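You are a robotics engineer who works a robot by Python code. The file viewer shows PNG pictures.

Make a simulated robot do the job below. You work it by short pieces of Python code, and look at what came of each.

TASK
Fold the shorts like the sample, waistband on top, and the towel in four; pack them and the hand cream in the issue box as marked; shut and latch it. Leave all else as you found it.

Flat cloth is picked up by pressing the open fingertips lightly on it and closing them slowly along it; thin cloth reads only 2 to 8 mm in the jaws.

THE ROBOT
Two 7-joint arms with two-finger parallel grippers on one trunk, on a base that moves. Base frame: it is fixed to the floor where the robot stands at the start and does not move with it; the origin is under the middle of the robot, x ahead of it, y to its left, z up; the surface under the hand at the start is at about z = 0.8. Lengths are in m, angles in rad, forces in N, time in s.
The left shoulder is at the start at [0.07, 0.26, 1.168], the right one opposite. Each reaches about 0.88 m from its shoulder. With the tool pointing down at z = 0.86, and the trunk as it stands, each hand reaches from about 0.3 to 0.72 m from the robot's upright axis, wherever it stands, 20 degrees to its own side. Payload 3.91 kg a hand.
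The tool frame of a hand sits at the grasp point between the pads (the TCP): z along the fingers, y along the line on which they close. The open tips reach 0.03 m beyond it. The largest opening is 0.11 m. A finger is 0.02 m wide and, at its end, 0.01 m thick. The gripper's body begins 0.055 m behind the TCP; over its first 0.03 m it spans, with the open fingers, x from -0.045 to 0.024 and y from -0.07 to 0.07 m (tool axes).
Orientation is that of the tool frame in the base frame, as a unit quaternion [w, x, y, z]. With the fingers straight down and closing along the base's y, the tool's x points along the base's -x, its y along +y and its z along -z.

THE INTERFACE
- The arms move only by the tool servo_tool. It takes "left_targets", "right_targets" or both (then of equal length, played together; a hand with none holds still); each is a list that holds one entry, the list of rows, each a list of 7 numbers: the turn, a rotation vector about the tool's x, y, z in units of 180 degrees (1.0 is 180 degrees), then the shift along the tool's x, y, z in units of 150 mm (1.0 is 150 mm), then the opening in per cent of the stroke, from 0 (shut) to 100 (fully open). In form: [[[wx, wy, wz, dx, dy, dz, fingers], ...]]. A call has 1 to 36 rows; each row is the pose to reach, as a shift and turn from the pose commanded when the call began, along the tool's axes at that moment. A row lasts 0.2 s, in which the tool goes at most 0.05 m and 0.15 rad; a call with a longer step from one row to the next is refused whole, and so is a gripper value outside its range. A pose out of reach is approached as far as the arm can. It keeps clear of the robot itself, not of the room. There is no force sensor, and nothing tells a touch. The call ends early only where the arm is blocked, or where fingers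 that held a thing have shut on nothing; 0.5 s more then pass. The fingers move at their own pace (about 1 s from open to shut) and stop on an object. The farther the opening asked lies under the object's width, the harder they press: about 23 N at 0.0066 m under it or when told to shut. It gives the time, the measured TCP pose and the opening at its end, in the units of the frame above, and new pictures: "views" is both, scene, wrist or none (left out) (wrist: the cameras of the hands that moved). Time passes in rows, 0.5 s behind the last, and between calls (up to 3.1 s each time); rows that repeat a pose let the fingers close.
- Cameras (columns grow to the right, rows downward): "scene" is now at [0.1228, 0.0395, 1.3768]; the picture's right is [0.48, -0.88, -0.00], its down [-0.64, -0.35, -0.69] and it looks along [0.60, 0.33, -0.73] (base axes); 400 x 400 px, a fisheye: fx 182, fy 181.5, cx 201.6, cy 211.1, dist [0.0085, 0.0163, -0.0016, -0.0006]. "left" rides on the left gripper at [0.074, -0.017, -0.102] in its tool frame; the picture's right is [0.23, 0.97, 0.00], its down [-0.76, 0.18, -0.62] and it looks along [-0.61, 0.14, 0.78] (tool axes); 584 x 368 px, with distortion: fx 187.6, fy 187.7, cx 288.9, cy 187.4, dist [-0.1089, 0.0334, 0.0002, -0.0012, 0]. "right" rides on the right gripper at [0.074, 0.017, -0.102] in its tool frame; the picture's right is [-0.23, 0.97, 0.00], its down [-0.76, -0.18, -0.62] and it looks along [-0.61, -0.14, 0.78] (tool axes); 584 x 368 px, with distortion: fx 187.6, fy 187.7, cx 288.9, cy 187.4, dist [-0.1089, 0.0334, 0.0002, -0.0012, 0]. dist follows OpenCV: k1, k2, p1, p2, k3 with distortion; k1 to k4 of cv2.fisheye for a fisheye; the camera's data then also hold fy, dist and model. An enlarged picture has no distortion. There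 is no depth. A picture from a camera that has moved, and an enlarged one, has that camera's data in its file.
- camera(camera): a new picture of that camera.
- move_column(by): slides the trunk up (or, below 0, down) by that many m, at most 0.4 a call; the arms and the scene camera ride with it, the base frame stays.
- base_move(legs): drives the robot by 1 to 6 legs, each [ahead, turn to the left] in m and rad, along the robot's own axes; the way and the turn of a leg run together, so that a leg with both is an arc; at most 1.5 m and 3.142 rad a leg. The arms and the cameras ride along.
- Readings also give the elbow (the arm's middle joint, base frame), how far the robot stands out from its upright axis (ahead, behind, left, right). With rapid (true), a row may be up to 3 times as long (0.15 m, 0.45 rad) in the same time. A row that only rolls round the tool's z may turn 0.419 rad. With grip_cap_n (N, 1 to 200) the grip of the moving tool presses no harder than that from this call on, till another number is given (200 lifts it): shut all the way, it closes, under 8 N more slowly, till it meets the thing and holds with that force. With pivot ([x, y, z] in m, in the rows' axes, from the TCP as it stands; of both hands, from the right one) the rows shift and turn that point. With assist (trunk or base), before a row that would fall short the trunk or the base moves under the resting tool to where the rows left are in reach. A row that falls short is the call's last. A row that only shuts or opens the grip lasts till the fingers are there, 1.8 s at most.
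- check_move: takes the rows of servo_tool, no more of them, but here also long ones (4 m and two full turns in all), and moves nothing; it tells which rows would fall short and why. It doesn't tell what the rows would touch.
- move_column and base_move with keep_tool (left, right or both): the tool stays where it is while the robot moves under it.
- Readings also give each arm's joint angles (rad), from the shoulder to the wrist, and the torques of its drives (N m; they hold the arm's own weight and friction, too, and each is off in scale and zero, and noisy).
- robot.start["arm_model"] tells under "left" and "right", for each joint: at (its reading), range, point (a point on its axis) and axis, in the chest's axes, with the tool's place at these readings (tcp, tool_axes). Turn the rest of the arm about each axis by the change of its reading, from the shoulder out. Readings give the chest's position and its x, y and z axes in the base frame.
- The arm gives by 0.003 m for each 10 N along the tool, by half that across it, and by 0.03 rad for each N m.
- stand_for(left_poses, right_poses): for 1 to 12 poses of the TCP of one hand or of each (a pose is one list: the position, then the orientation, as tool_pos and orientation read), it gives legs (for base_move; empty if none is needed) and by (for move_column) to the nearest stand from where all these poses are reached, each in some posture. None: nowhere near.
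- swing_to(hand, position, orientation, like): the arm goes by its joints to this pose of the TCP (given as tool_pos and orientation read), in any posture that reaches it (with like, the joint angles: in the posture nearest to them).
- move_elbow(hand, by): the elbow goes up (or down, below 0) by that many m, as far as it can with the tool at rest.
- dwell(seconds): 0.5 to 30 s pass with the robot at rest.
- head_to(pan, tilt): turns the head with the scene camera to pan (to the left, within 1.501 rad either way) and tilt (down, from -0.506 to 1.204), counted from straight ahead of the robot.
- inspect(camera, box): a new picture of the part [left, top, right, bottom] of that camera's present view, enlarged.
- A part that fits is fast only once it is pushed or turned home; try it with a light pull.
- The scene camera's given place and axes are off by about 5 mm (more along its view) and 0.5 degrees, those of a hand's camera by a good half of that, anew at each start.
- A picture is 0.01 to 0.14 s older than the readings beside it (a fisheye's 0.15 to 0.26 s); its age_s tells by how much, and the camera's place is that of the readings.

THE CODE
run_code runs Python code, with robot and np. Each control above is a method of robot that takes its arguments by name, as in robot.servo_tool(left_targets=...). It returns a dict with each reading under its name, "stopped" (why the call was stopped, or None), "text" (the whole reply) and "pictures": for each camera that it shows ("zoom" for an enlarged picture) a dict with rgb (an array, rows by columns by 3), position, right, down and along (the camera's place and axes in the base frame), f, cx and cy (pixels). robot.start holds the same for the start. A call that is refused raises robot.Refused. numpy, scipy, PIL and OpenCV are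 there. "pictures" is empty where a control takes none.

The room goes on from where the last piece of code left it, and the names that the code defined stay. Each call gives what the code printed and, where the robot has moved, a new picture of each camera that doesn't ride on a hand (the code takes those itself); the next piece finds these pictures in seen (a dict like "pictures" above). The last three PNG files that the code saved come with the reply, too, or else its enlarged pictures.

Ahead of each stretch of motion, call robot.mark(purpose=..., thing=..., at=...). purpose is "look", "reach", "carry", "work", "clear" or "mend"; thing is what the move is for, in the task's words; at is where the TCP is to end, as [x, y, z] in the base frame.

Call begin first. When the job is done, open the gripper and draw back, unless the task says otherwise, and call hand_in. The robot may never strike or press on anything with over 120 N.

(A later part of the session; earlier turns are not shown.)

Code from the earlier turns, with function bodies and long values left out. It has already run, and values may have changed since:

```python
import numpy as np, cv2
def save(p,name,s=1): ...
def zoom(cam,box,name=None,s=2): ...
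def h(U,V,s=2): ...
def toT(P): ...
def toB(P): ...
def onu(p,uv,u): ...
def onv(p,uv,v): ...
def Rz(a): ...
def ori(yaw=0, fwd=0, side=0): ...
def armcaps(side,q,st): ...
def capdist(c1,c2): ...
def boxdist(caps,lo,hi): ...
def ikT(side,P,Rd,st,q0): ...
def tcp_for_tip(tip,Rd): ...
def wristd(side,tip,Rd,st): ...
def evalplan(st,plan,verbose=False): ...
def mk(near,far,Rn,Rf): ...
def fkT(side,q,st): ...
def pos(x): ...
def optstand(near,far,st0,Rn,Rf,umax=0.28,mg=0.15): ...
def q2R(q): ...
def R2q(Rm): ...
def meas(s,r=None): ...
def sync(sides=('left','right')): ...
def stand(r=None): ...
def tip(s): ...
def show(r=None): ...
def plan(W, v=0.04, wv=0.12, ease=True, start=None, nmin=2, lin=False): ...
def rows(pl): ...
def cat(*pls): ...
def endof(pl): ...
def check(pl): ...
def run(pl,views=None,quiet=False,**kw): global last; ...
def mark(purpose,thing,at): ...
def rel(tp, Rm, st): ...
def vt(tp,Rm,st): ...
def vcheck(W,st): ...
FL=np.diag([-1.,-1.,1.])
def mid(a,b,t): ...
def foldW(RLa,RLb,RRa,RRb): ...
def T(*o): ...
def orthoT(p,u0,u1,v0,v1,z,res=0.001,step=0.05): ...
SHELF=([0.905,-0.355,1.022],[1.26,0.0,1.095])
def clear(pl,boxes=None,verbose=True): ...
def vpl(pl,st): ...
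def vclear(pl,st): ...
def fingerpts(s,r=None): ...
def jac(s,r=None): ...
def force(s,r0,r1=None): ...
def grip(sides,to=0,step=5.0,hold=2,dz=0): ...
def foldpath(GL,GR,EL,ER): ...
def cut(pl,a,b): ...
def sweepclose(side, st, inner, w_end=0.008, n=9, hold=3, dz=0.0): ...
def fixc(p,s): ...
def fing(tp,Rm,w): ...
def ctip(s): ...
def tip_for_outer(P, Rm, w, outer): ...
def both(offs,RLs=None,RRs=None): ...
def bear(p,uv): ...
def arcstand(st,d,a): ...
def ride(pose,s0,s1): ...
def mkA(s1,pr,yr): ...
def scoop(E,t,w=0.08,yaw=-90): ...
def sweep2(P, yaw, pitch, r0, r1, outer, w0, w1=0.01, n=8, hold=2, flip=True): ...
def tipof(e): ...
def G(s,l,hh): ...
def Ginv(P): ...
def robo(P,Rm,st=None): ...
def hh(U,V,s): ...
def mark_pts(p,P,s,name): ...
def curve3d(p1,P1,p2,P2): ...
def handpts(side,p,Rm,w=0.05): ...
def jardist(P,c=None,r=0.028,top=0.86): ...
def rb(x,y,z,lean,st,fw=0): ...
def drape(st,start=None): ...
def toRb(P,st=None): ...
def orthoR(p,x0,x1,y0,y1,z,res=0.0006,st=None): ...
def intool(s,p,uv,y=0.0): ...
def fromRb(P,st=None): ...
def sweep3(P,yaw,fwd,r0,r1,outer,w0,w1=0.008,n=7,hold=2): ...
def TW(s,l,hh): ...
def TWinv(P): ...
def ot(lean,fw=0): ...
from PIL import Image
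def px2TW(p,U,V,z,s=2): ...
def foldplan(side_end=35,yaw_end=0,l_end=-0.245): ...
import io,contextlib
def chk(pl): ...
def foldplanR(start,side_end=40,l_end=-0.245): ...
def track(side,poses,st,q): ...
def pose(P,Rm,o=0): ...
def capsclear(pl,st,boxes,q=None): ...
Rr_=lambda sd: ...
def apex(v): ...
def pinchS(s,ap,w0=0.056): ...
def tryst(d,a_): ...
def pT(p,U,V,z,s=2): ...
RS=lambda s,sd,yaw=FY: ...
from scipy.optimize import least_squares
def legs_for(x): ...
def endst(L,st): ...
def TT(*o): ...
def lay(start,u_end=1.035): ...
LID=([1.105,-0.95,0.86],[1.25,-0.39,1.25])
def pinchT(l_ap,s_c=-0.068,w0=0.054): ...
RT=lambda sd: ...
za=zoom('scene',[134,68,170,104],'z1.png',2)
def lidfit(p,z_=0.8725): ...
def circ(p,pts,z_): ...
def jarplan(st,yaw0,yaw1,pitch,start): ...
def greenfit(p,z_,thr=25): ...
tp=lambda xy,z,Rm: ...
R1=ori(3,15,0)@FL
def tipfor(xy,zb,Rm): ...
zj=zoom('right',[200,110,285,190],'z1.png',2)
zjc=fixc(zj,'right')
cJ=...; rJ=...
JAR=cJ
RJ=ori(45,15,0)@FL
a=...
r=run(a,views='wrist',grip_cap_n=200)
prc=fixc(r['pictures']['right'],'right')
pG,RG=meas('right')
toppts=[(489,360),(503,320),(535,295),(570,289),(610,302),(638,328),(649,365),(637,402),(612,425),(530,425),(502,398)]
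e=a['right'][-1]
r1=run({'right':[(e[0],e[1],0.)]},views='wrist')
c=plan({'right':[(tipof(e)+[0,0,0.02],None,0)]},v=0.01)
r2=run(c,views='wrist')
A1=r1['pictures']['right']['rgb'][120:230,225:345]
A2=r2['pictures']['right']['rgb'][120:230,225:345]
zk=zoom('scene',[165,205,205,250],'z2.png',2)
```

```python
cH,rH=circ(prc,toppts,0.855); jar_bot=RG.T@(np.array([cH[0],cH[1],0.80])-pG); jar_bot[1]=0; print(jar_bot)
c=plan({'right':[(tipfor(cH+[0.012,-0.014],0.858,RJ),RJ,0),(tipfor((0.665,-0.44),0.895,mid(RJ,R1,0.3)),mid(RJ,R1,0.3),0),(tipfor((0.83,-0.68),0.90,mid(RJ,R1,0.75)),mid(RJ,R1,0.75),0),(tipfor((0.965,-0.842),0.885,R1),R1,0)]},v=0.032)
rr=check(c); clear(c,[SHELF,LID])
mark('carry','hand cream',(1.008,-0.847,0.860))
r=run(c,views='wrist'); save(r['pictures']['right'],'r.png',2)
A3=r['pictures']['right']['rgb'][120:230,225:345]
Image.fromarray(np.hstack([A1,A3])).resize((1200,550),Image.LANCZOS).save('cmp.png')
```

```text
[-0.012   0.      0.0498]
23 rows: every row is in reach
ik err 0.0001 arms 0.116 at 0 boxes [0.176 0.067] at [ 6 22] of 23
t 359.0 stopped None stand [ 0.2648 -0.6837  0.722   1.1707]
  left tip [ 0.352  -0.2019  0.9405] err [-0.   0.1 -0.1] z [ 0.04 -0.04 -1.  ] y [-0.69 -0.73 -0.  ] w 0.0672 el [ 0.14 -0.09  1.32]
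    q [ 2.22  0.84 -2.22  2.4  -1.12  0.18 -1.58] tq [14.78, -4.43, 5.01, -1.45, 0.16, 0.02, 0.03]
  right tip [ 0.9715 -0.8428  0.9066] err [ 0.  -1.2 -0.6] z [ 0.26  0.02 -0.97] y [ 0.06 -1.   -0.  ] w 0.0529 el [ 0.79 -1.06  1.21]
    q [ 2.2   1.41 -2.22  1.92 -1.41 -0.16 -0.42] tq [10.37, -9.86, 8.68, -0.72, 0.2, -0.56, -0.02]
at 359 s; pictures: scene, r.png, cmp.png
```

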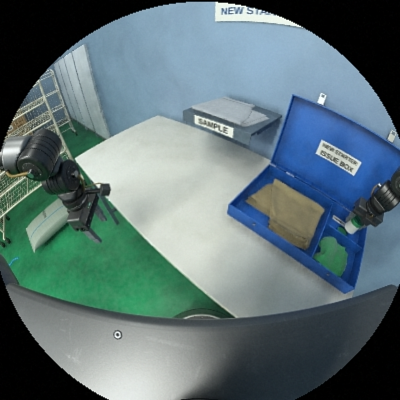

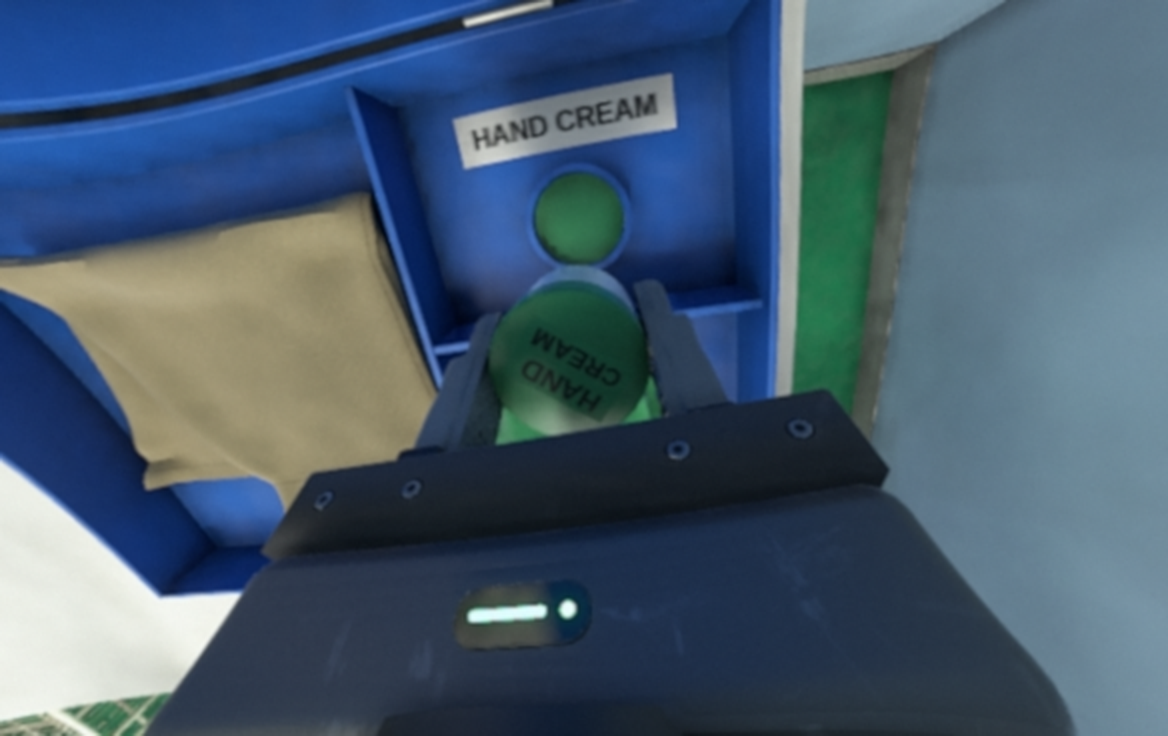

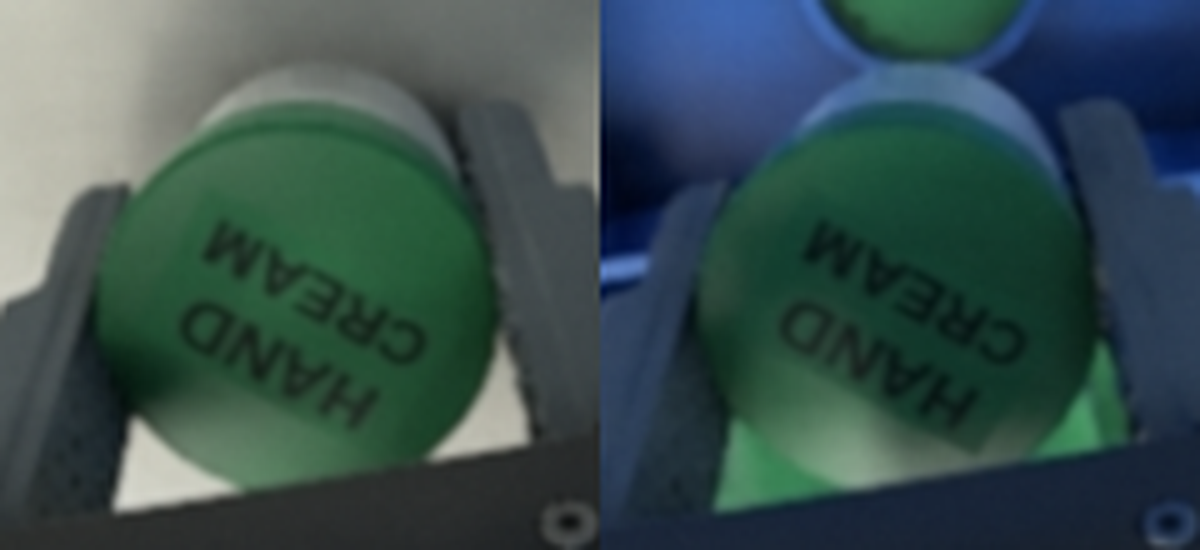

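```python
zr=zoom('right',[255,72,325,142],'z1.png',2); zrc=fixc(zr,'right')
print(toT(zrc['position']))
zs=zoom('scene',[322,205,372,255],'z2.png',2)
```

```text
4.97 times; it has an f, cx and cy of its own 932.9 (372, 584, 3)
[ 1.0105 -0.8605  1.0529]
3.80 times; it has an f, cx and cy of its own 691.6 (400, 400, 3)
at 359 s; pictures: z1.png, z2.png
```

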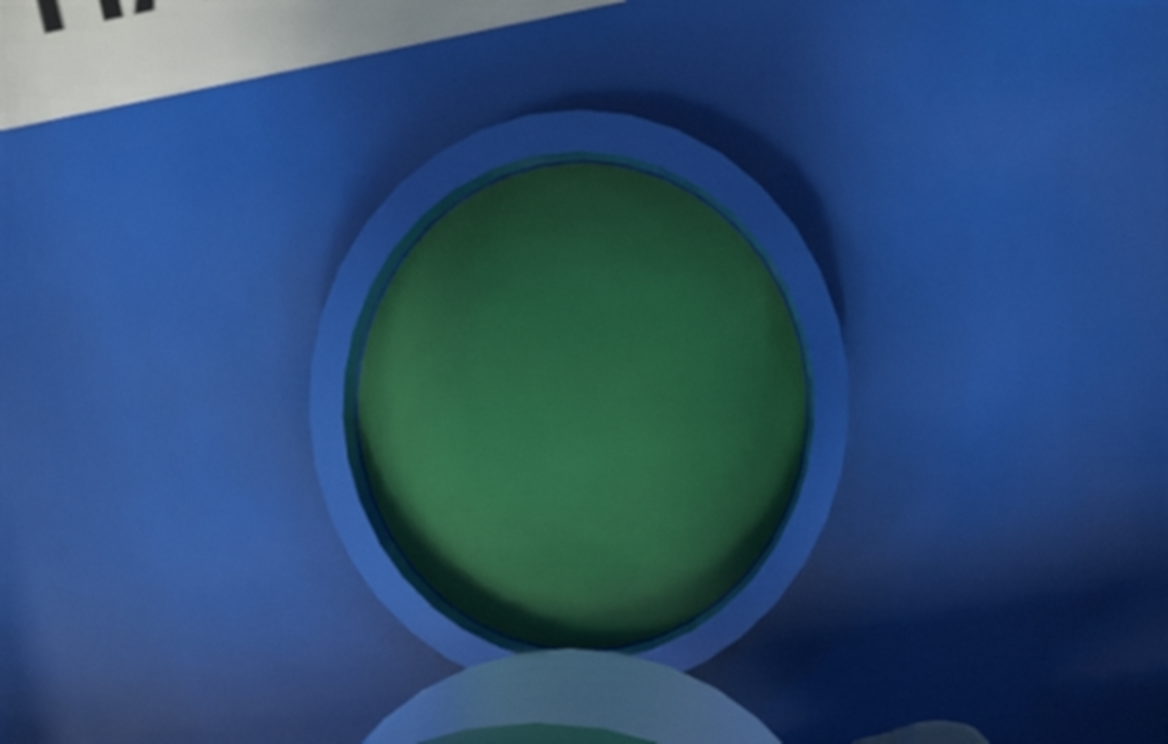

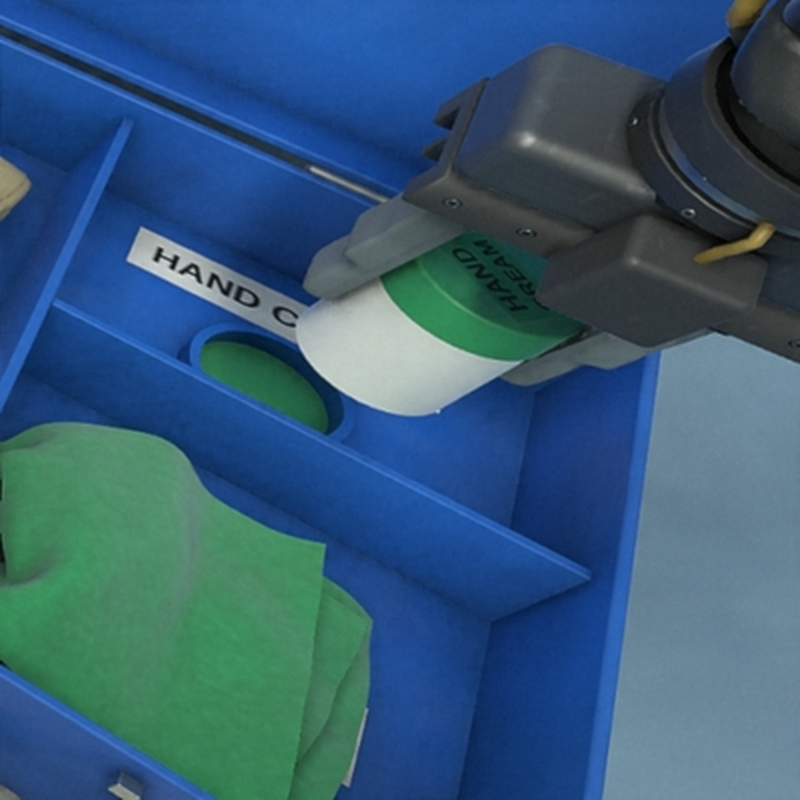

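```python
ringpts=[(343,415),(358,320),(420,215),(500,165),(580,152),(660,166),(740,215),(795,310),(813,410),(790,520),(730,598),(660,642),(490,638),(410,580),(358,490)]
SOCK,rS=circ(zrc,ringpts,0.817); print(SOCK,rS,circ(zrc,[(310,400),(345,255),(450,145),(580,110),(720,150),(820,270),(849,400),(815,550),(720,650),(440,652),(340,540)],0.817))
c=plan({'right':[(tipfor(SOCK+[-0.004,0],0.868,R1),R1,0),(tipfor(SOCK,0.824,R1),R1,0)]},v=0.022)
rr=check(c); clear(c,[LID])
r=run(c,views='wrist'); save(r['pictures']['right'],'r.png',2); rA=r
zr2=zoom('right',[245,112,330,190],'z1.png',2)
zs=zoom('scene',[322,205,372,255],'z2.png',2)
```

```text
[ 1.0078 -0.8464] 0.0274 (array([ 1.0076, -0.8464]), 0.0315)
7 rows: every row is in reach
ik err 0.0001 arms 0.4 at 0 boxes [0.025] at [5] of 7
t 360.8 stopped None stand [ 0.2647 -0.6838  0.722   1.1715]
  left tip [ 0.3518 -0.2019  0.9405] err [-0.2  0.1 -0.1] z [ 0.04 -0.04 -1.  ] y [-0.69 -0.73 -0.  ] w 0.0672 el [ 0.14 -0.09  1.32]
    q [ 2.21  0.84 -2.22  2.4  -1.12  0.18 -1.58] tq [15.38, -4.76, 5.19, -1.48, 0.09, 0.04, -0.04]
  right tip [ 1.0145 -0.8471  0.8459] err [ 0.2 -1.1 -0.3] z [ 0.26  0.02 -0.97] y [ 0.06 -1.   -0.  ] w 0.0529 el [ 0.81 -1.04  1.19]
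    q [ 1.93  1.36 -2.17  1.7  -1.17 -0.18 -0.59] tq [12.27, -5.45, 8.52, -0.5, 0.28, -0.54, 0.01]
4.67 times; it has an f, cx and cy of its own 875.8 (372, 584, 3)
3.80 times; it has an f, cx and cy of its own 691.6 (400, 400, 3)
at 361 s; pictures: scene, r.png, z1.png, z2.png
```

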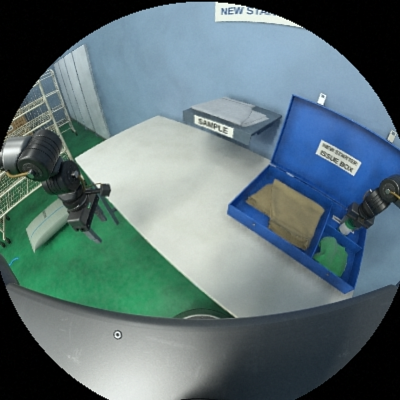

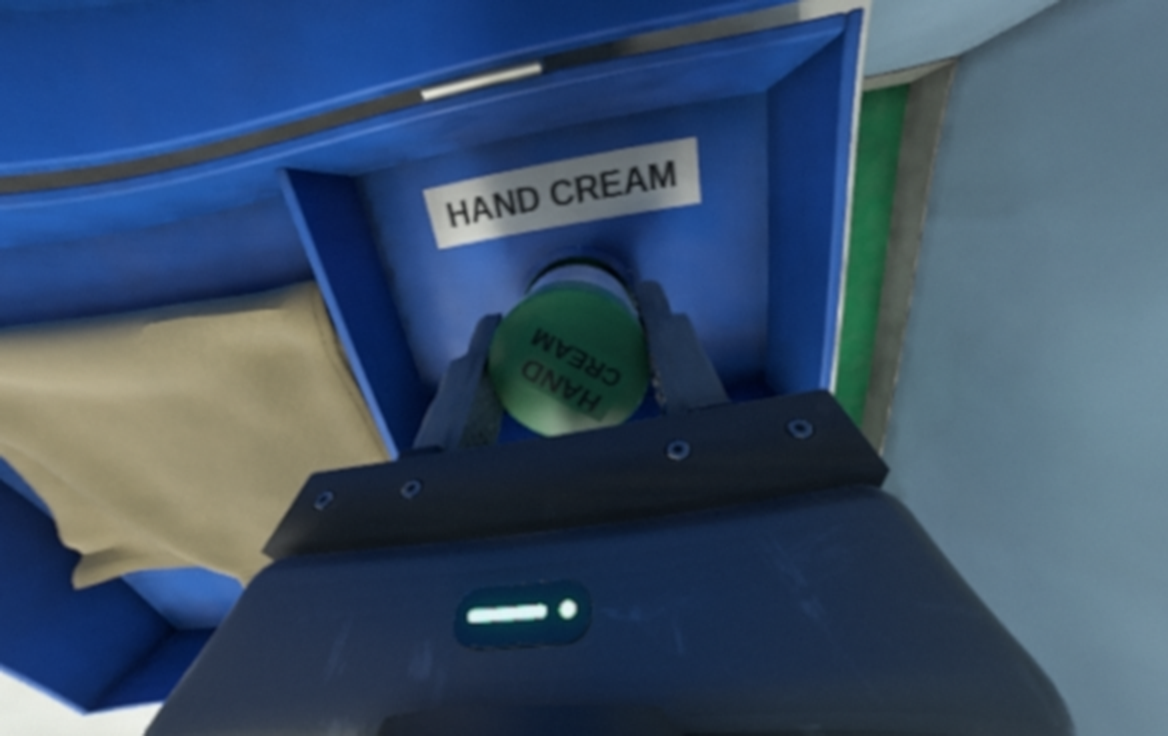

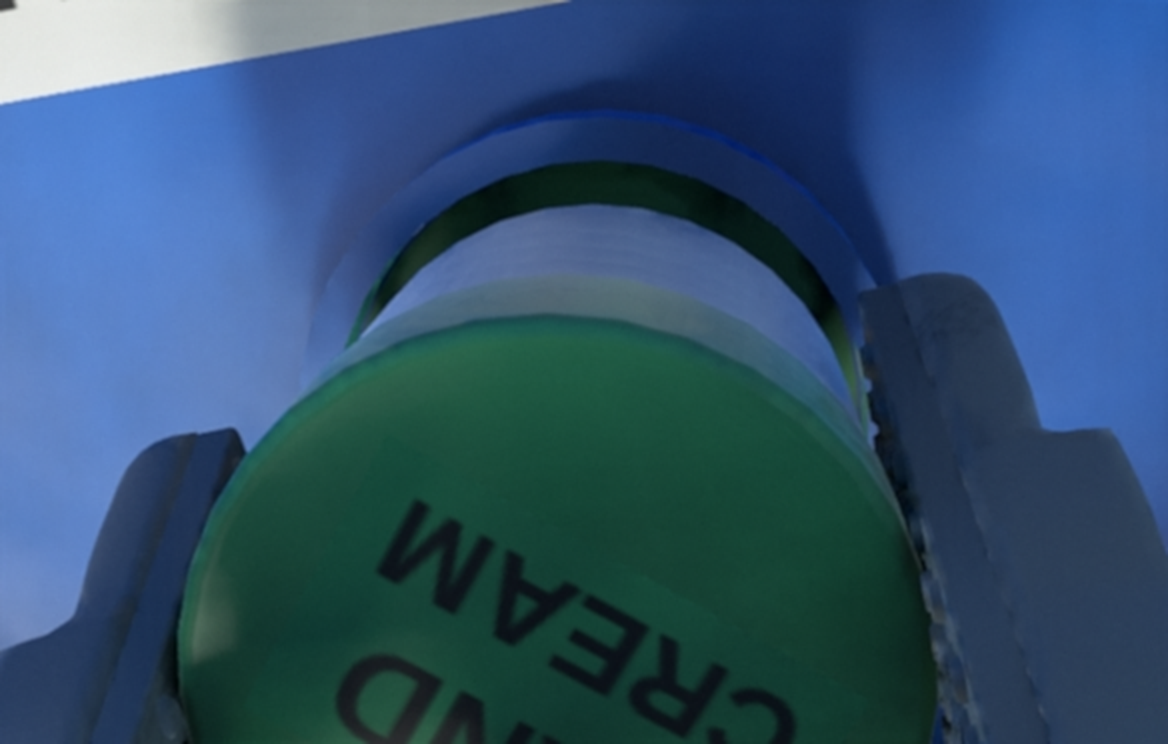

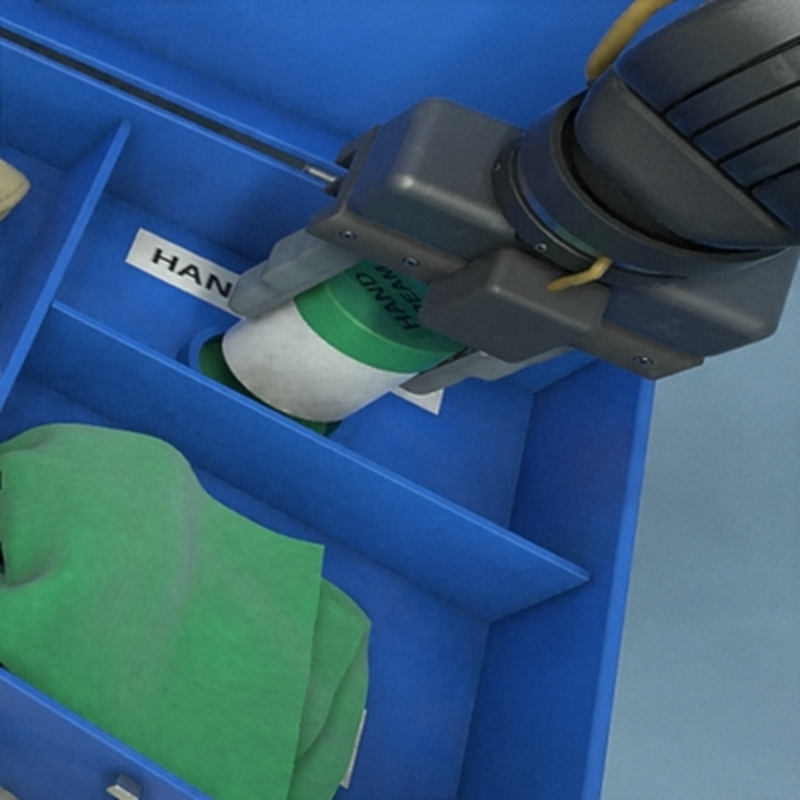

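```python
z2c=fixc(zr2,'right')
ra=[(348,345),(385,275),(450,205),(520,172),(600,160),(690,175),(770,230),(830,305),(860,380)]
ja=[(375,325),(420,270),(490,225),(590,204),(680,217),(760,262),(820,330)]
def circR(p,pts,z_,R_):
    P=np.array([pT(p,U,V,z_) for U,V in pts])[:,:2]; s_=least_squares(lambda c:np.linalg.norm(P-c,axis=1)-R_,SOCK); return s_.x.round(4),np.abs(s_.fun).max().round(4)
for z_ in (0.809,0.812,0.815,0.818):
    c0_,r0_=circ(zrc,ringpts,z_); print(z_,c0_,r0_,circR(z2c,ra,z_,r0_),circ(z2c,ra,z_))
print('jar',circ(z2c,ja,0.8237),circR(z2c,ja,0.8237,0.0255),circR(z2c,ja,0.8237,0.0265))
```

```text
0.809 [ 1.0078 -0.846 ] 0.0283 (array([ 1.0074, -0.8461]), np.float64(0.0004)) (array([ 1.008 , -0.8463]), 0.0278)
0.812 [ 1.0078 -0.8461] 0.0279 (array([ 1.0081, -0.8464]), np.float64(0.0005)) (array([ 1.0088, -0.8465]), 0.0273)
0.815 [ 1.0078 -0.8463] 0.0276 (array([ 1.0087, -0.8466]), np.float64(0.0005)) (array([ 1.0095, -0.8468]), 0.0269)
0.818 [ 1.0079 -0.8465] 0.0273 (array([ 1.0092, -0.8469]), np.float64(0.0005)) (array([ 1.0103, -0.8472]), 0.0264)
jar (array([ 1.008 , -0.8469]), 0.0256) (array([ 1.008 , -0.8469]), np.float64(0.0001)) (array([ 1.0069, -0.8468]), np.float64(0.0003))
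at 361 s; pictures: none, as the robot has not moved
```

```python
c=plan({'right':[(tipfor(SOCK+[0,0.0006],0.803,R1),R1,0)]},v=0.008)
r=run(c,views='wrist'); print(force('right',rA)); save(r['pictures']['right'],'r.png',2)
zr2=zoom('right',[245,112,330,190],'z1.png',2)
zs=zoom('scene',[322,205,372,255],'z2.png',2)
```

```text
t 362.1 stopped None stand [ 0.264  -0.6838  0.7218  1.1707]
  left tip [ 0.3513 -0.2019  0.9406] err [-0.7  0.1  0. ] z [ 0.04 -0.04 -1.  ] y [-0.69 -0.73 -0.  ] w 0.0672 el [ 0.14 -0.09  1.32]
    q [ 2.22  0.84 -2.22  2.4  -1.12  0.18 -1.58] tq [14.6, -3.83, 5.2, -1.73, 0.17, -0.14, -0.04]
  right tip [ 1.0145 -0.8467  0.827 ] err [ 0.2 -1.2  1.8] z [ 0.26  0.01 -0.97] y [ 0.06 -1.    0.  ] w 0.0529 el [ 0.81 -1.03  1.18]
    q [ 1.84  1.35 -2.13  1.68 -1.13 -0.19 -0.6 ] tq [8.94, -4.11, 7.29, 0.95, 0.56, 0.52, 0.03]
[ 3.5 -0.7  5.7]
4.67 times; it has an f, cx and cy of its own 875.8 (372, 584, 3)
3.80 times; it has an f, cx and cy of its own 691.6 (400, 400, 3)
at 362 s; pictures: scene, r.png, z1.png, z2.png
```

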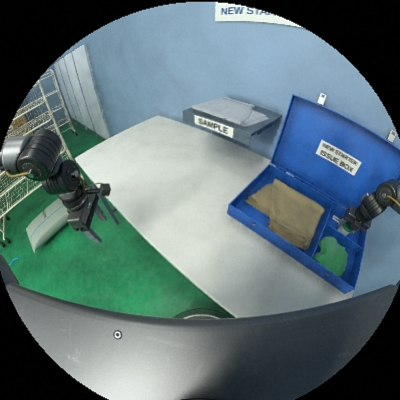

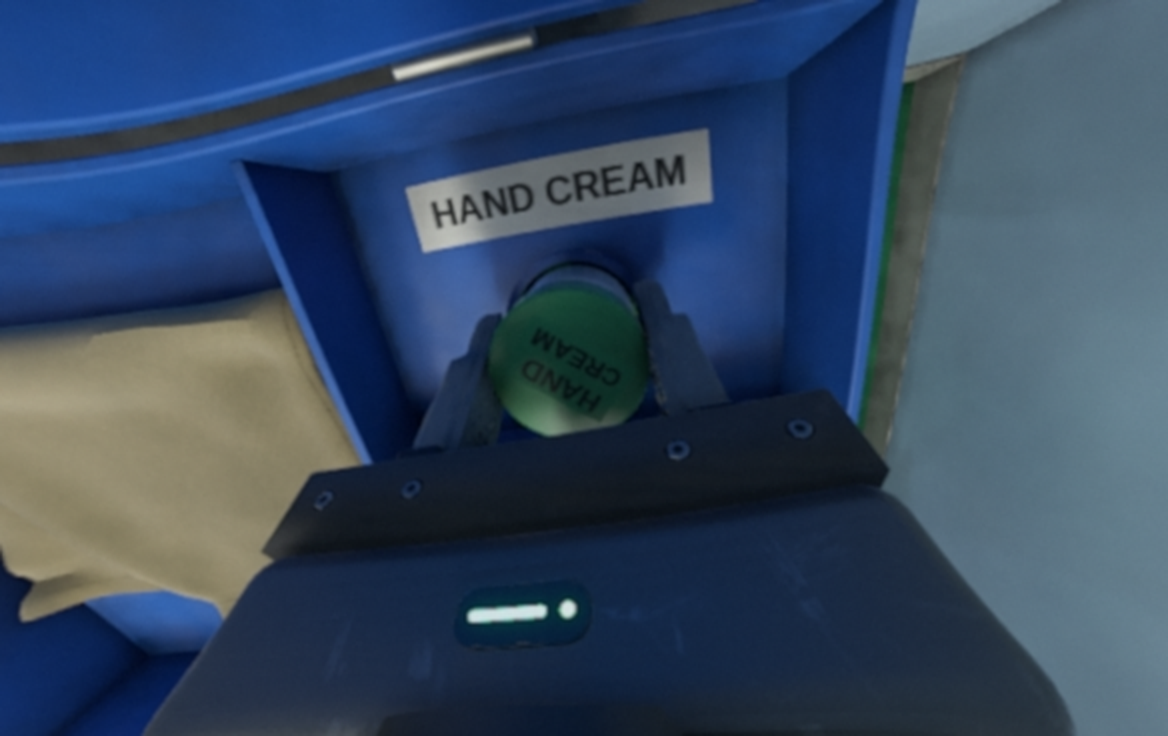

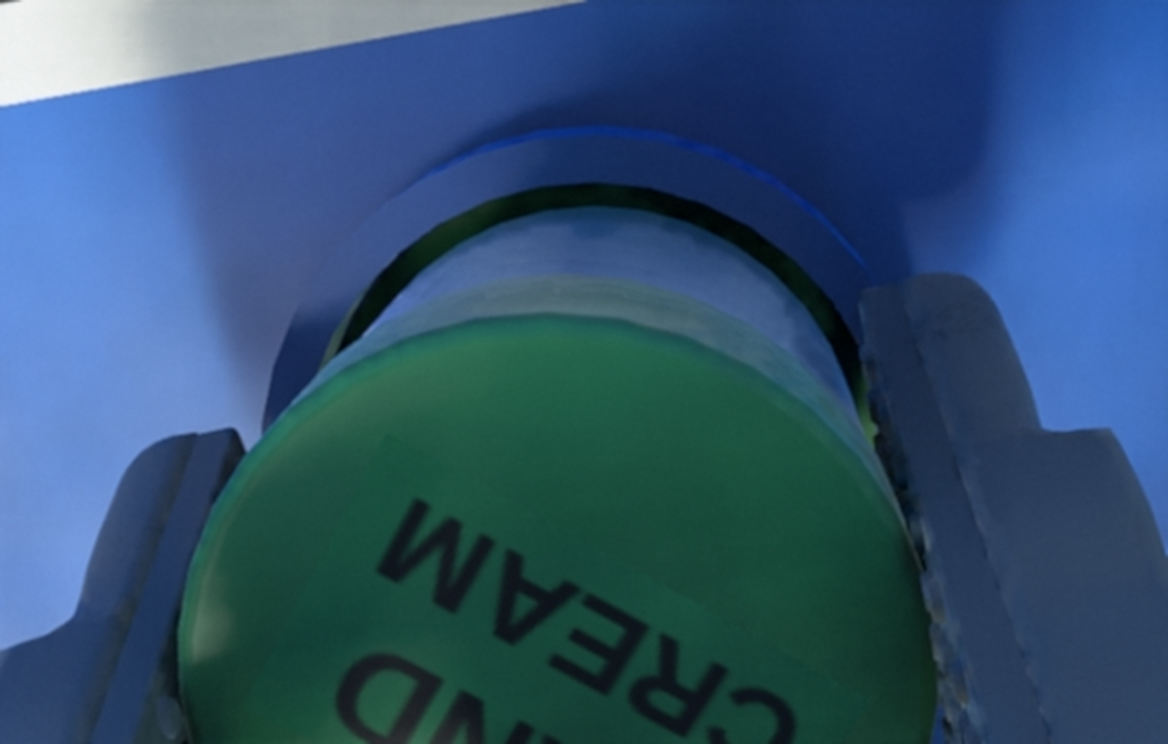

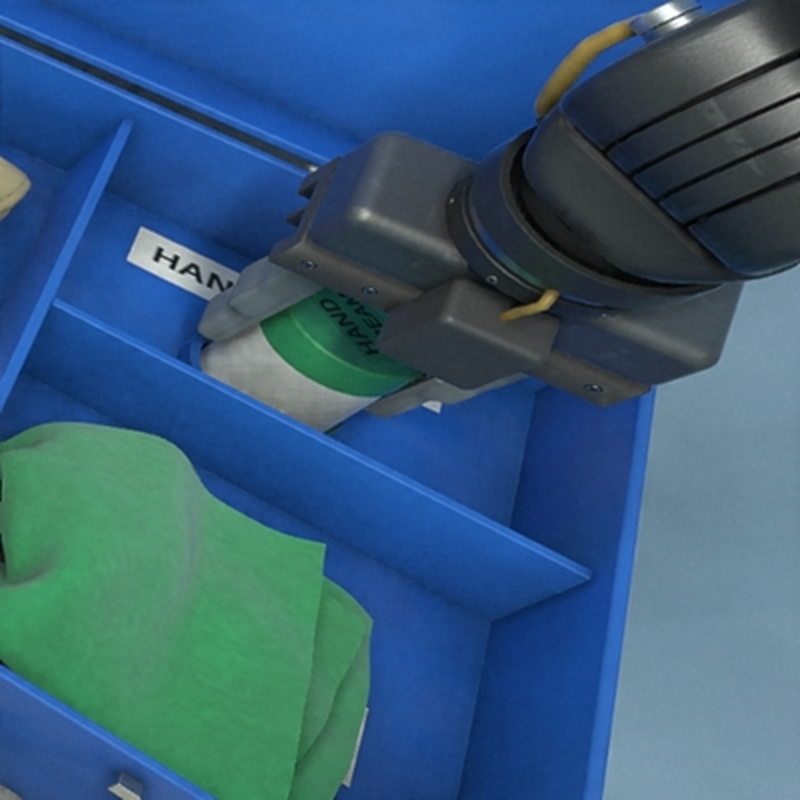

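```python
zl1=zoom('scene',[283,82,335,122],'z1.png',2)
zl2=zoom('scene',[368,118,400,160],'z2.png',2)
zl3=zoom('scene',[255,135,305,190],'z3.png',2)
```

```text
3.71 times; it has an f, cx and cy of its own 675.2 (400, 400, 3)
1.26 times; it has an f, cx and cy of its own 229.6 (400, 400, 3)
5.77 times; it has an f, cx and cy of its own 1050.8 (400, 400, 3)
at 362 s; pictures: z1.png, z2.png, z3.png
```

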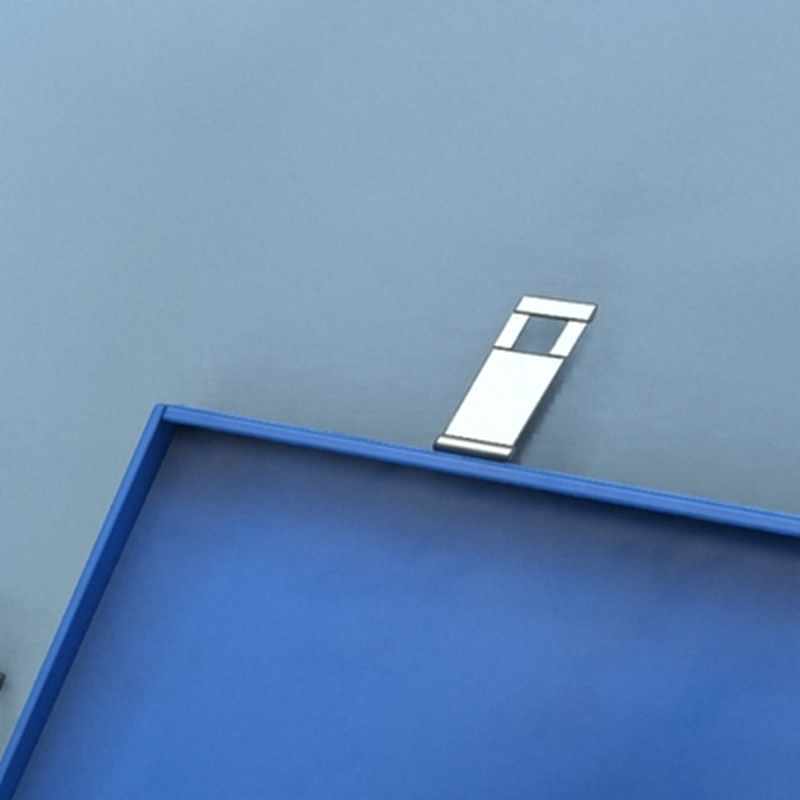

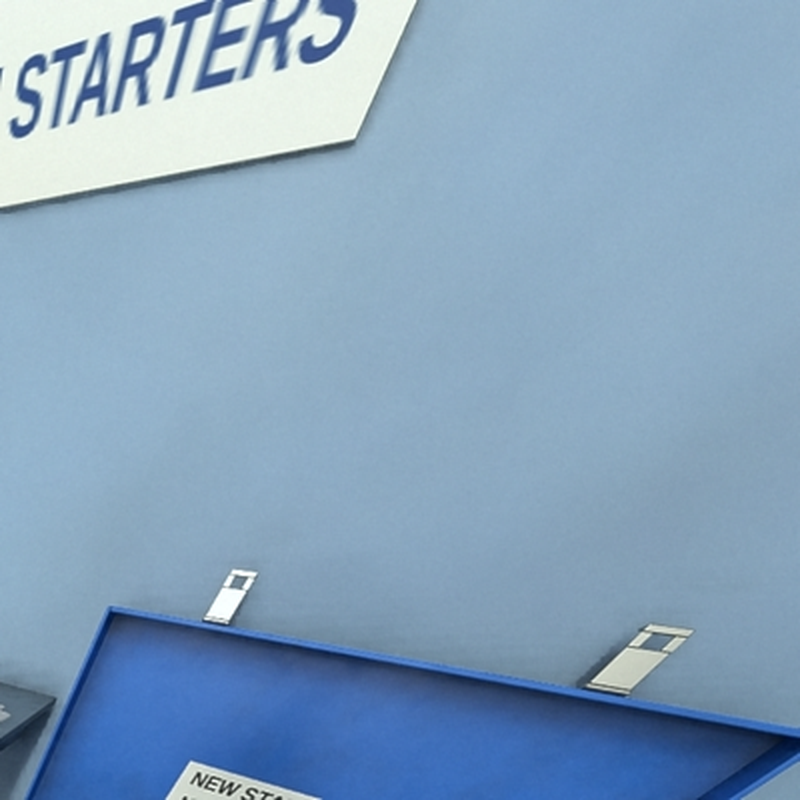

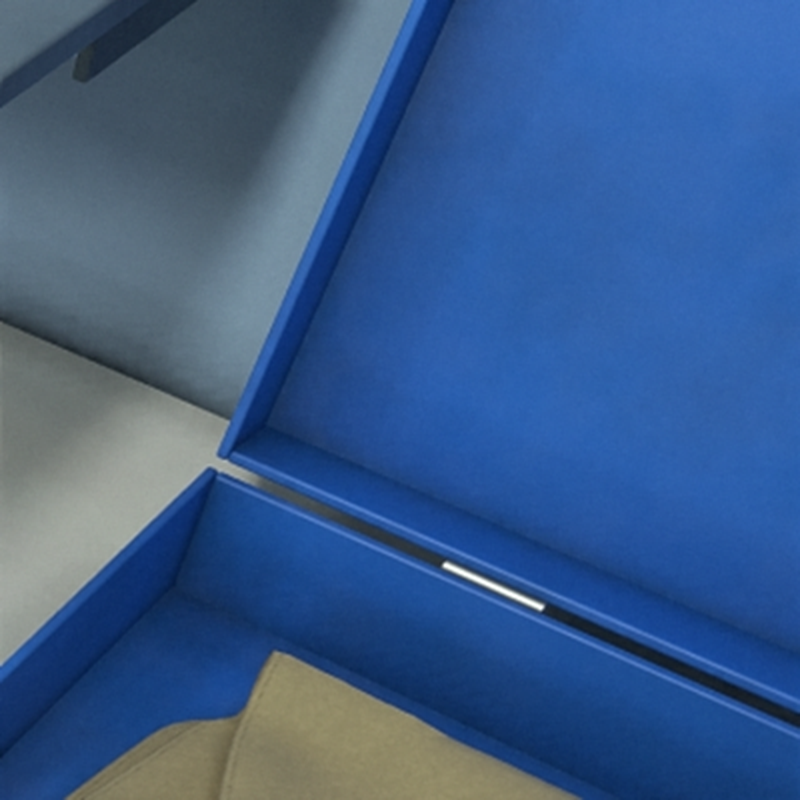

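```python
print('lid TL outer',onv(zl1,h(158,406),-0.394).round(4),'inner panel corner',onv(zl1,h(178,431),-0.398).round(4),'inner rim',onv(zl1,h(166,416),-0.398).round(4))
print('box BL rim',onv(zl3,h(210,468),-0.394).round(4),'lid BL rim',onv(zl3,h(219,456),-0.394).round(4),'lid BL panel',onv(zl3,h(266,427),-0.398).round(4),'floor',onv(zl3,h(176,591),-0.398).round(4))
print('L hasp: barrel',onv(zl1,h(474,450),-0.513).round(4),'win0',onv(zl1,h(534,352),-0.513).round(4),'win1',onv(zl1,h(551,317),-0.513).round(4),'end',onv(zl1,h(560,300),-0.513).round(4))
print('R hasp tri: barrel',TT((za,h(452,542)),(zl2,h(606,690))),'end',TT((za,h(393,311)),(zl2,h(668,627))))
print('R hasp: barrel',onv(za,h(452,542),-0.834).round(4),'end',onv(za,h(393,311),-0.834).round(4))
print('R hasp width',onu(za,h(400,545),1.2).round(4),onu(za,h(505,535),1.2).round(4),'L',onu(zl1,h(435,445),1.2).round(4),onu(zl1,h(514,455),1.2).round(4))
prc=fixc(r['pictures']['right'],'right')
print('hinge barrel from hand cam',[pT(prc,465,56,z_) for z_ in (0.862,0.866,0.87)],'back rim',pT(prc,465,88,0.864),'lid rim',pT(prc,465,36,0.872))
print('wall',pT(zl3,100,365,0.80))
```

```text
lid TL outer [ 1.1507 -0.394   1.2148] inner panel corner [ 1.1825 -0.398   1.2014] inner rim [ 1.1535 -0.398   1.2115]
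box BL rim [ 1.0843 -0.394   0.8766] lid BL rim [ 1.0901 -0.394   0.879 ] lid BL panel [ 1.1232 -0.398   0.8765] floor [ 1.0865 -0.398   0.8176]
L hasp: barrel [ 1.1549 -0.513   1.2175] win0 [ 1.1719 -0.513   1.2446] win1 [ 1.1649 -0.513   1.2556] end [ 1.1638 -0.513   1.2605]
R hasp tri: barrel (array([ 1.2064, -0.8348,  1.2068]), array([0.0008, 0.0008])) end (array([ 1.2421, -0.8378,  1.2482]), array([0.0009, 0.0009]))
R hasp: barrel [ 1.2    -0.834   1.2076] end [ 1.2179 -0.834   1.2513]
R hasp width [ 1.2    -0.8203  1.2082] [ 1.2    -0.8484  1.2077] L [ 1.2    -0.4938  1.2082] [ 1.2    -0.5224  1.2093]
hinge barrel from hand cam [array([ 1.0969, -0.8359,  0.862 ]), array([ 1.0953, -0.8369,  0.866 ]), array([ 1.0937, -0.8379,  0.87  ])] back rim [ 1.0893 -0.8346  0.864 ] lid rim [ 1.0967 -0.8394  0.872 ]
wall [ 1.2344 -0.2861  0.8   ]
at 362 s; pictures: none, as the robot has not moved
```

```python
HG=np.array([1.098,0.866]); LR=0.347; TH0=103.5
def lidpt(th,a,b,v):
    # a: along the lid from the hinge, b: toward its outer panel
    t=np.radians(th); return np.array([HG[0]-a*np.cos(t)+b*np.sin(t),v,HG[1]+a*np.sin(t)+b*np.cos(t)])
def RH(phi,yaw=0,cam='R'):
    # fingers along +u pitched down by phi, jaws closing in the upright plane; camera to the right or left
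    p=np.radians(phi); z=np.array([np.cos(p),0,-np.sin(p)]); x=np.array([0,-1. if cam=='R' else 1.,0]); y=np.cross(z,x)
    return Rz(np.radians(yaw))@np.c_[x,y,z]
print(RH(90).round(2),(ori(-90,0,0)@FL).round(2))
def cage(th,phi,w,v,yaw=0,cam='R',ins=0.02):
    # lower finger's face under the rim edge, tip 'ins' beyond it
    Rm=RH(phi,yaw,cam); n=Rm[:,1]*np.sign(Rm[2,1]); return lidpt(th,LR-0.002,0,v)+ins*Rm[:,2]+n*w/2,Rm,w/0.0011
def lidplan(v,cam,yaw_end=0,phi_end=20,start=None):
    W=[]; R0=RH(TH0-90,0,cam)
    W.append((np.array([0.99,-0.83,0.93]),R1,70)); W.append((np.array([1.02,-0.78,1.08]),mid(R1,R0,0.55),50))
    W.append((lidpt(TH0,LR-0.002,-0.035,v),R0,40)); W.append((lidpt(TH0,LR-0.002,0.02,v),R0,40))
    a=plan({'right':W},start=start)
    b=plan({'right':[(lidpt(t,LR-0.002,0.02,v),RH(t-90,0,cam),0) for t in (95,85,75,70)]},start=endof(a))
    c=plan({'right':[cage(t,np.interp(t,[0,30,70],[phi_end,phi_end,-15]),0.055,v,np.interp(t,[0,70],[yaw_end,0]),cam) for t in (62,52,40,28,15,3)]},start=endof(b))
    return a,b,c
for cam in 'RL':
  for v_,ye in ((-0.70,0),(-0.62,0),(-0.62,25),(-0.76,0)):
    a,b,c=lidplan(v_,cam,ye); 
    print(cam,v_,ye,len(a['right']),len(b['right']),len(c['right']),chk(cat(a,b))[:110],'|',chk(cat(a,b,c)))
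```

```text
[[ 0. -1.  0.]
 [-1.  0.  0.]
 [ 0. -0. -1.]] [[ 0. -1.  0.]
 [-1. -0.  0.]
 [ 0.  0. -1.]]
R -0.7 0 22 8 13 every row is in reach | right hand would fall short: row 28, 29, 30, 31, 32, 33, 34, 35, 36 (row 28: the arm would meet the robot's body; short by 0.028 m
R -0.62 0 22 8 13 every row is in reach | right hand would fall short: row 26, 27, 28, 29, 30, 31, 32, 33, 34, 35, 36 (row 26: joint 3, 6 at its end (1 is at the shoulder);
R -0.62 25 22 8 13 every row is in reach | right hand would fall short: row 28, 29, 30, 31, 32, 33, 34, 35, 36 (row 28: joint 3, 6 at its end (1 is at the shoulder); short b
R -0.76 0 22 8 13 every row is in reach | right hand would fall short: row 28, 29, 30, 31, 32, 33, 34, 35, 36 (row 28: joint 3, 4 at its end (1 is at the shoulder); short b
L -0.7 0 22 8 13 right hand would fall short: row 10, 11, 12, 13, 14, 15, 16 (row 10: joint 3, 5 at its end (1 is at the should | right hand would fall short: row 9, 10, 11, 12, 13, 14, 28, 29, 30, 31, 32, 33, 34, 35, 36 (row 9: joint 3, 5 at its end (1 is at 
L -0.62 0 22 8 13 right hand would fall short: row 10, 11, 12, 13, 14, 15, 30 (row 10: joint 3, 5 at its end (1 is at the should | right hand would fall short: row 9, 10, 11, 12, 13, 25, 26, 27, 28, 29, 30, 31, 32, 33, 34, 35, 36 (row 9: joint 3, 5 at its end (
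L -0.62 25 22 8 13 right hand would fall short: row 10, 11, 12, 13, 14, 15, 30 (row 10: joint 3, 5 at its end (1 is at the should | right hand would fall short: row 9, 10, 11, 12, 13, 25, 28, 29, 30, 31, 32, 33, 34, 35, 36 (row 9: joint 3, 5 at its end (1 is at 
L -0.76 0 22 8 13 right hand would fall short: row 11, 12, 13, 14, 15, 16, 17 (row 11: joint 3, 5 at its end (1 is at the should | right hand would fall short: row 9, 10, 11, 12, 13, 14, 28, 29, 30, 31, 32, 33, 34, 35, 36 (row 9: joint 3, 5 at its end (1 is at
at 362 s; pictures: scene
```

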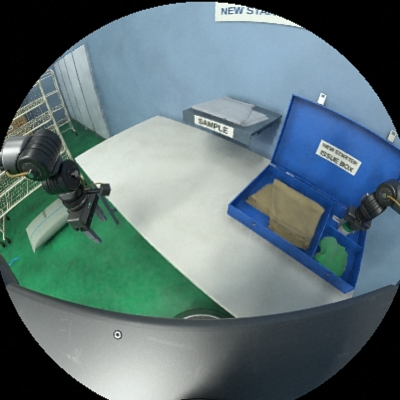

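```python
sN=stand()
def lidplan2(v,start,yaw_end=0,phi_end=25):
    R0=RH(TH0-90,0,'R')
    a=plan({'right':[(lidpt(TH0,LR-0.002,-0.035,v),R0,40),(lidpt(TH0,LR-0.002,0.02,v),R0,40)]},start=start,wv=0.15,v=0.05)
    b=plan({'right':[(lidpt(t,LR-0.002,0.02,v),RH(t-90,0,'R'),0) for t in (95,85,75,70)]},start=endof(a))
    c=plan({'right':[cage(t,np.interp(t,[0,30,70],[phi_end,phi_end,-15]),0.055,v,np.interp(t,[0,70],[yaw_end,0]),'R') for t in (62,52,40,28,15,3)]},start=endof(b))
    return a,b,c
Rw=mid(R1,RH(13.5),0.5); wait=pose((0.97,-0.80,1.05),Rw,50)
w_=plan({'right':[((1.0,-0.845,0.92),R1,70),(tipof(wait),Rw,50)]})
for hd in (0.3,0.38,0.46,0.54):
  for dz in (0,0.06):
    for v_ in (-0.72,-0.77):
      st=sN+[0,0,hd-sN[2],dz]
      a,b,c=lidplan2(v_,{'right':ride(wait,sN,st)})
      t=chk(cat({'right':w_['right'][::2]},vpl(cat(a,b,c),st))); print(hd,dz,v_,t[:125])
```

```text
0.3 0 -0.72 right hand would fall short: row 4, 5, 6, 7, 28, 29, 30, 31, 32, 33, 34, 35, 36 (row 4: joint 3, 5 at its end (1 is at the sh
0.3 0 -0.77 right hand would fall short: row 4, 5, 6, 7, 28, 29, 30, 31, 32, 33, 34, 35, 36 (row 4: joint 3, 5 at its end (1 is at the sh
0.3 0.06 -0.72 right hand would fall short: row 4, 5, 6, 7, 28, 29, 30, 31, 32, 33, 34, 35, 36 (row 4: joint 3, 5 at its end (1 is at the sh
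0.3 0.06 -0.77 right hand would fall short: row 4, 5, 6, 7, 30, 31, 32, 33, 34, 35, 36 (row 4: joint 3, 5 at its end (1 is at the shoulder);
0.38 0 -0.72 right hand would fall short: row 4, 5, 6, 7, 27, 28, 29, 30, 31, 32, 33, 34, 35, 36 (row 4: joint 3, 5 at its end (1 is at th
0.38 0 -0.77 right hand would fall short: row 4, 5, 6, 7, 28, 29, 30, 31, 32, 33, 34, 35, 36 (row 4: joint 3, 5 at its end (1 is at the sh
0.38 0.06 -0.72 right hand would fall short: row 4, 5, 6, 29, 30, 31, 32, 33, 34, 35, 36 (row 4: joint 3, 5 at its end (1 is at the shoulder)
0.38 0.06 -0.77 right hand would fall short: row 4, 5, 6, 7, 30, 31, 32, 33, 34, 35, 36 (row 4: joint 3, 5 at its end (1 is at the shoulder);
0.46 0 -0.72 right hand would fall short: row 4, 5, 6, 7, 28, 29, 30, 31, 32, 33, 34, 35, 36 (row 4: joint 3, 5 at its end (1 is at the sh
0.46 0 -0.77 right hand would fall short: row 4, 5, 6, 7, 28, 29, 30, 31, 32, 33, 34, 35, 36 (row 4: joint 3, 5 at its end (1 is at the sh
0.46 0.06 -0.72 right hand would fall short: row 4, 5, 6, 7, 29, 30, 31, 32, 33, 34, 35, 36 (row 4: joint 3, 5 at its end (1 is at the should
0.46 0.06 -0.77 right hand would fall short: row 4, 5, 6, 7, 28, 29, 30, 31, 32, 33, 34, 35, 36 (row 4: joint 3, 5 at its end (1 is at the sh
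0.54 0 -0.72 right hand would fall short: row 4, 5, 6, 7, 27, 28, 29, 30, 31, 32, 33, 34, 35, 36 (row 4: joint 3, 5 at its end (1 is at th
0.54 0 -0.77 right hand would fall short: row 4, 5, 6, 7, 8, 28, 29, 30, 31, 32, 33, 34, 35, 36 (row 4: joint 3, 5 at its end (1 is at the
0.54 0.06 -0.72 right hand would fall short: row 4, 5, 6, 7, 28, 29, 30, 31, 32, 33, 34, 35, 36 (row 4: joint 3, 5 at its end (1 is at the sh
0.54 0.06 -0.77 right hand would fall short: row 4, 5, 6, 7, 8, 28, 29, 30, 31, 32, 33, 34, 35, 36 (row 4: joint 3, 5 at its end (1 is at the
at 362 s; pictures: scene
```

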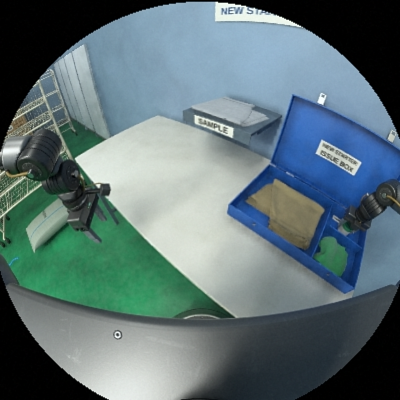

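```python
def sub(pl,n):
    L_=len(pl['right']); idx=np.unique(np.linspace(0,L_-1,n).round().astype(int)); return {'right':[pl['right'][i] for i in idx]}
def chk2(pl):
    with contextlib.redirect_stdout(io.StringIO()): r_=check(pl)
    return r_['text'][:230]
def lower(v,start,phis,yaws=(0,0)):
    return plan({'right':[cage(t,np.interp(t,*phis),0.055,v,np.interp(t,[0,70],yaws),'R') for t in (68,62,52,40,28,15,3)]},start=start)
for v_ in (-0.70,):
  a,b,_=lidplan(v_,'R')
  for hd,dz in ((0.722,0),(0.45,0),(0.15,0),(0.15,0.06),(0.0,0)):
    st=sN+[0,0,hd-sN[2],dz]
    tr={'right':[vpl({'right':[b['right'][-1]]},sN+(st-sN)*t)['right'][0] for t in (0.33,0.66,1)]}
    for phis in (([0,30,70],[25,25,-15]),([0,45,70],[40,40,-10]),([0,55,70],[45,45,10])):
        c=lower(v_,endof(b),phis)
        print(v_,hd,dz,phis[1],chk2(cat(sub(a,10),sub(b,4),tr,sub(vpl(c,st),14))))
```

```text
-0.7 0.722 0 [25, 25, -15] right hand would fall short: row 20, 21, 22, 23, 24, 25, 26, 27, 28, 29, 30 (row 20: the arm would meet the robot's body; short by 0.035 m and 0.105 rad; the last pose is in reach with the trunk moved by 0.1 m; with assist the rob
-0.7 0.722 0 [40, 40, -10] right hand would fall short: row 20, 21, 22, 23, 24, 25, 26, 27, 28, 29, 30, 31 (row 20: the arm would meet the robot's body; short by 0.011 m and 0.122 rad; the last pose is in reach with the trunk moved by 0.1 m; with assist the
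-0.7 0.722 0 [45, 45, 10] right hand would fall short: row 20, 21, 22, 23, 24, 25, 26, 27, 28, 29, 30, 31 (row 20: the arm would meet the robot's body; short by 0.006 m and 0.122 rad; the last pose is in reach with the trunk moved by 0.1 m; with assist the
-0.7 0.45 0 [25, 25, -15] right hand would fall short: row 20, 21, 22, 23, 24, 25, 26, 27, 28, 29, 30 (row 20: the arm would meet the robot's body; short by 0.022 m and 0.07 rad; the last pose is in reach with the trunk moved by 0.15 m; with assist the rob
-0.7 0.45 0 [40, 40, -10] right hand would fall short: row 21, 22, 23, 24, 25, 26, 27, 28, 29, 30, 31 (row 21: the arm would meet the robot's body; short by 0.03 m and 0.227 rad; the last pose is in reach with the trunk moved by 0.1 m; with assist the robo
-0.7 0.45 0 [45, 45, 10] right hand would fall short: row 21, 22, 23, 24, 25, 26, 27, 28, 29, 30, 31 (row 21: the arm would meet the robot's body; short by 0.003 m and 0.105 rad; the last pose is in reach with the trunk moved by 0.15 m; with assist the ro
-0.7 0.15 0 [25, 25, -15] right hand would fall short: row 21, 22, 23, 24, 25, 26, 27, 28, 29, 30 (row 21: the arm would meet the robot's body; short by 0.012 m and 0.035 rad; the last pose is in reach with the trunk moved by 0.05 m; with assist the robot 
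-0.7 0.15 0 [40, 40, -10] right hand would fall short: row 24, 25, 26, 27, 28, 29, 30, 31 (row 24: the arm would meet the robot's body; short by 0.019 m and 0.105 rad; the last pose is in reach with the trunk moved by -0.05 m; with assist the robot looks f
-0.7 0.15 0 [45, 45, 10] right hand would fall short: row 25, 26, 27, 28, 29, 30, 31 (row 25: joint 6 at its end (1 is at the shoulder); short by 0.057 m and 0.209 rad; another posture of the arm reaches the last pose; with assist the robot looks for a pl
-0.7 0.15 0.06 [25, 25, -15] right hand would fall short: row 22, 23, 24, 25, 26, 27, 28, 29, 30 (row 22: the arm would meet the robot's body; short by 0.029 m and 0.087 rad; another posture of the arm reaches the last pose; with assist the robot looks for a 
-0.7 0.15 0.06 [40, 40, -10] right hand would fall short: row 22, 23, 24, 25, 26, 27, 28, 29, 30, 31 (row 22: the arm would meet the robot's body; short by 0.006 m and 0.035 rad; another posture of the arm reaches the last pose; with assist the robot looks fo
-0.7 0.15 0.06 [45, 45, 10] right hand would fall short: row 25, 26, 27, 28, 29, 30, 31 (row 25: joint 6 at its end (1 is at the shoulder); short by 0.036 m and 0.14 rad; another posture of the arm reaches the last pose; with assist the robot looks for a pla
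-0.7 0.0 0 [25, 25, -15] right hand would fall short: row 22, 23, 24, 25, 26, 27, 28, 29, 30 (row 22: the arm would meet the robot's body; short by 0.02 m and 0.07 rad; the last pose is in reach with the trunk moved by 0.05 m; with assist the robot looks 
-0.7 0.0 0 [40, 40, -10] every row is in reach
-0.7 0.0 0 [45, 45, 10] every row is in reach
at 362 s; pictures: scene
```

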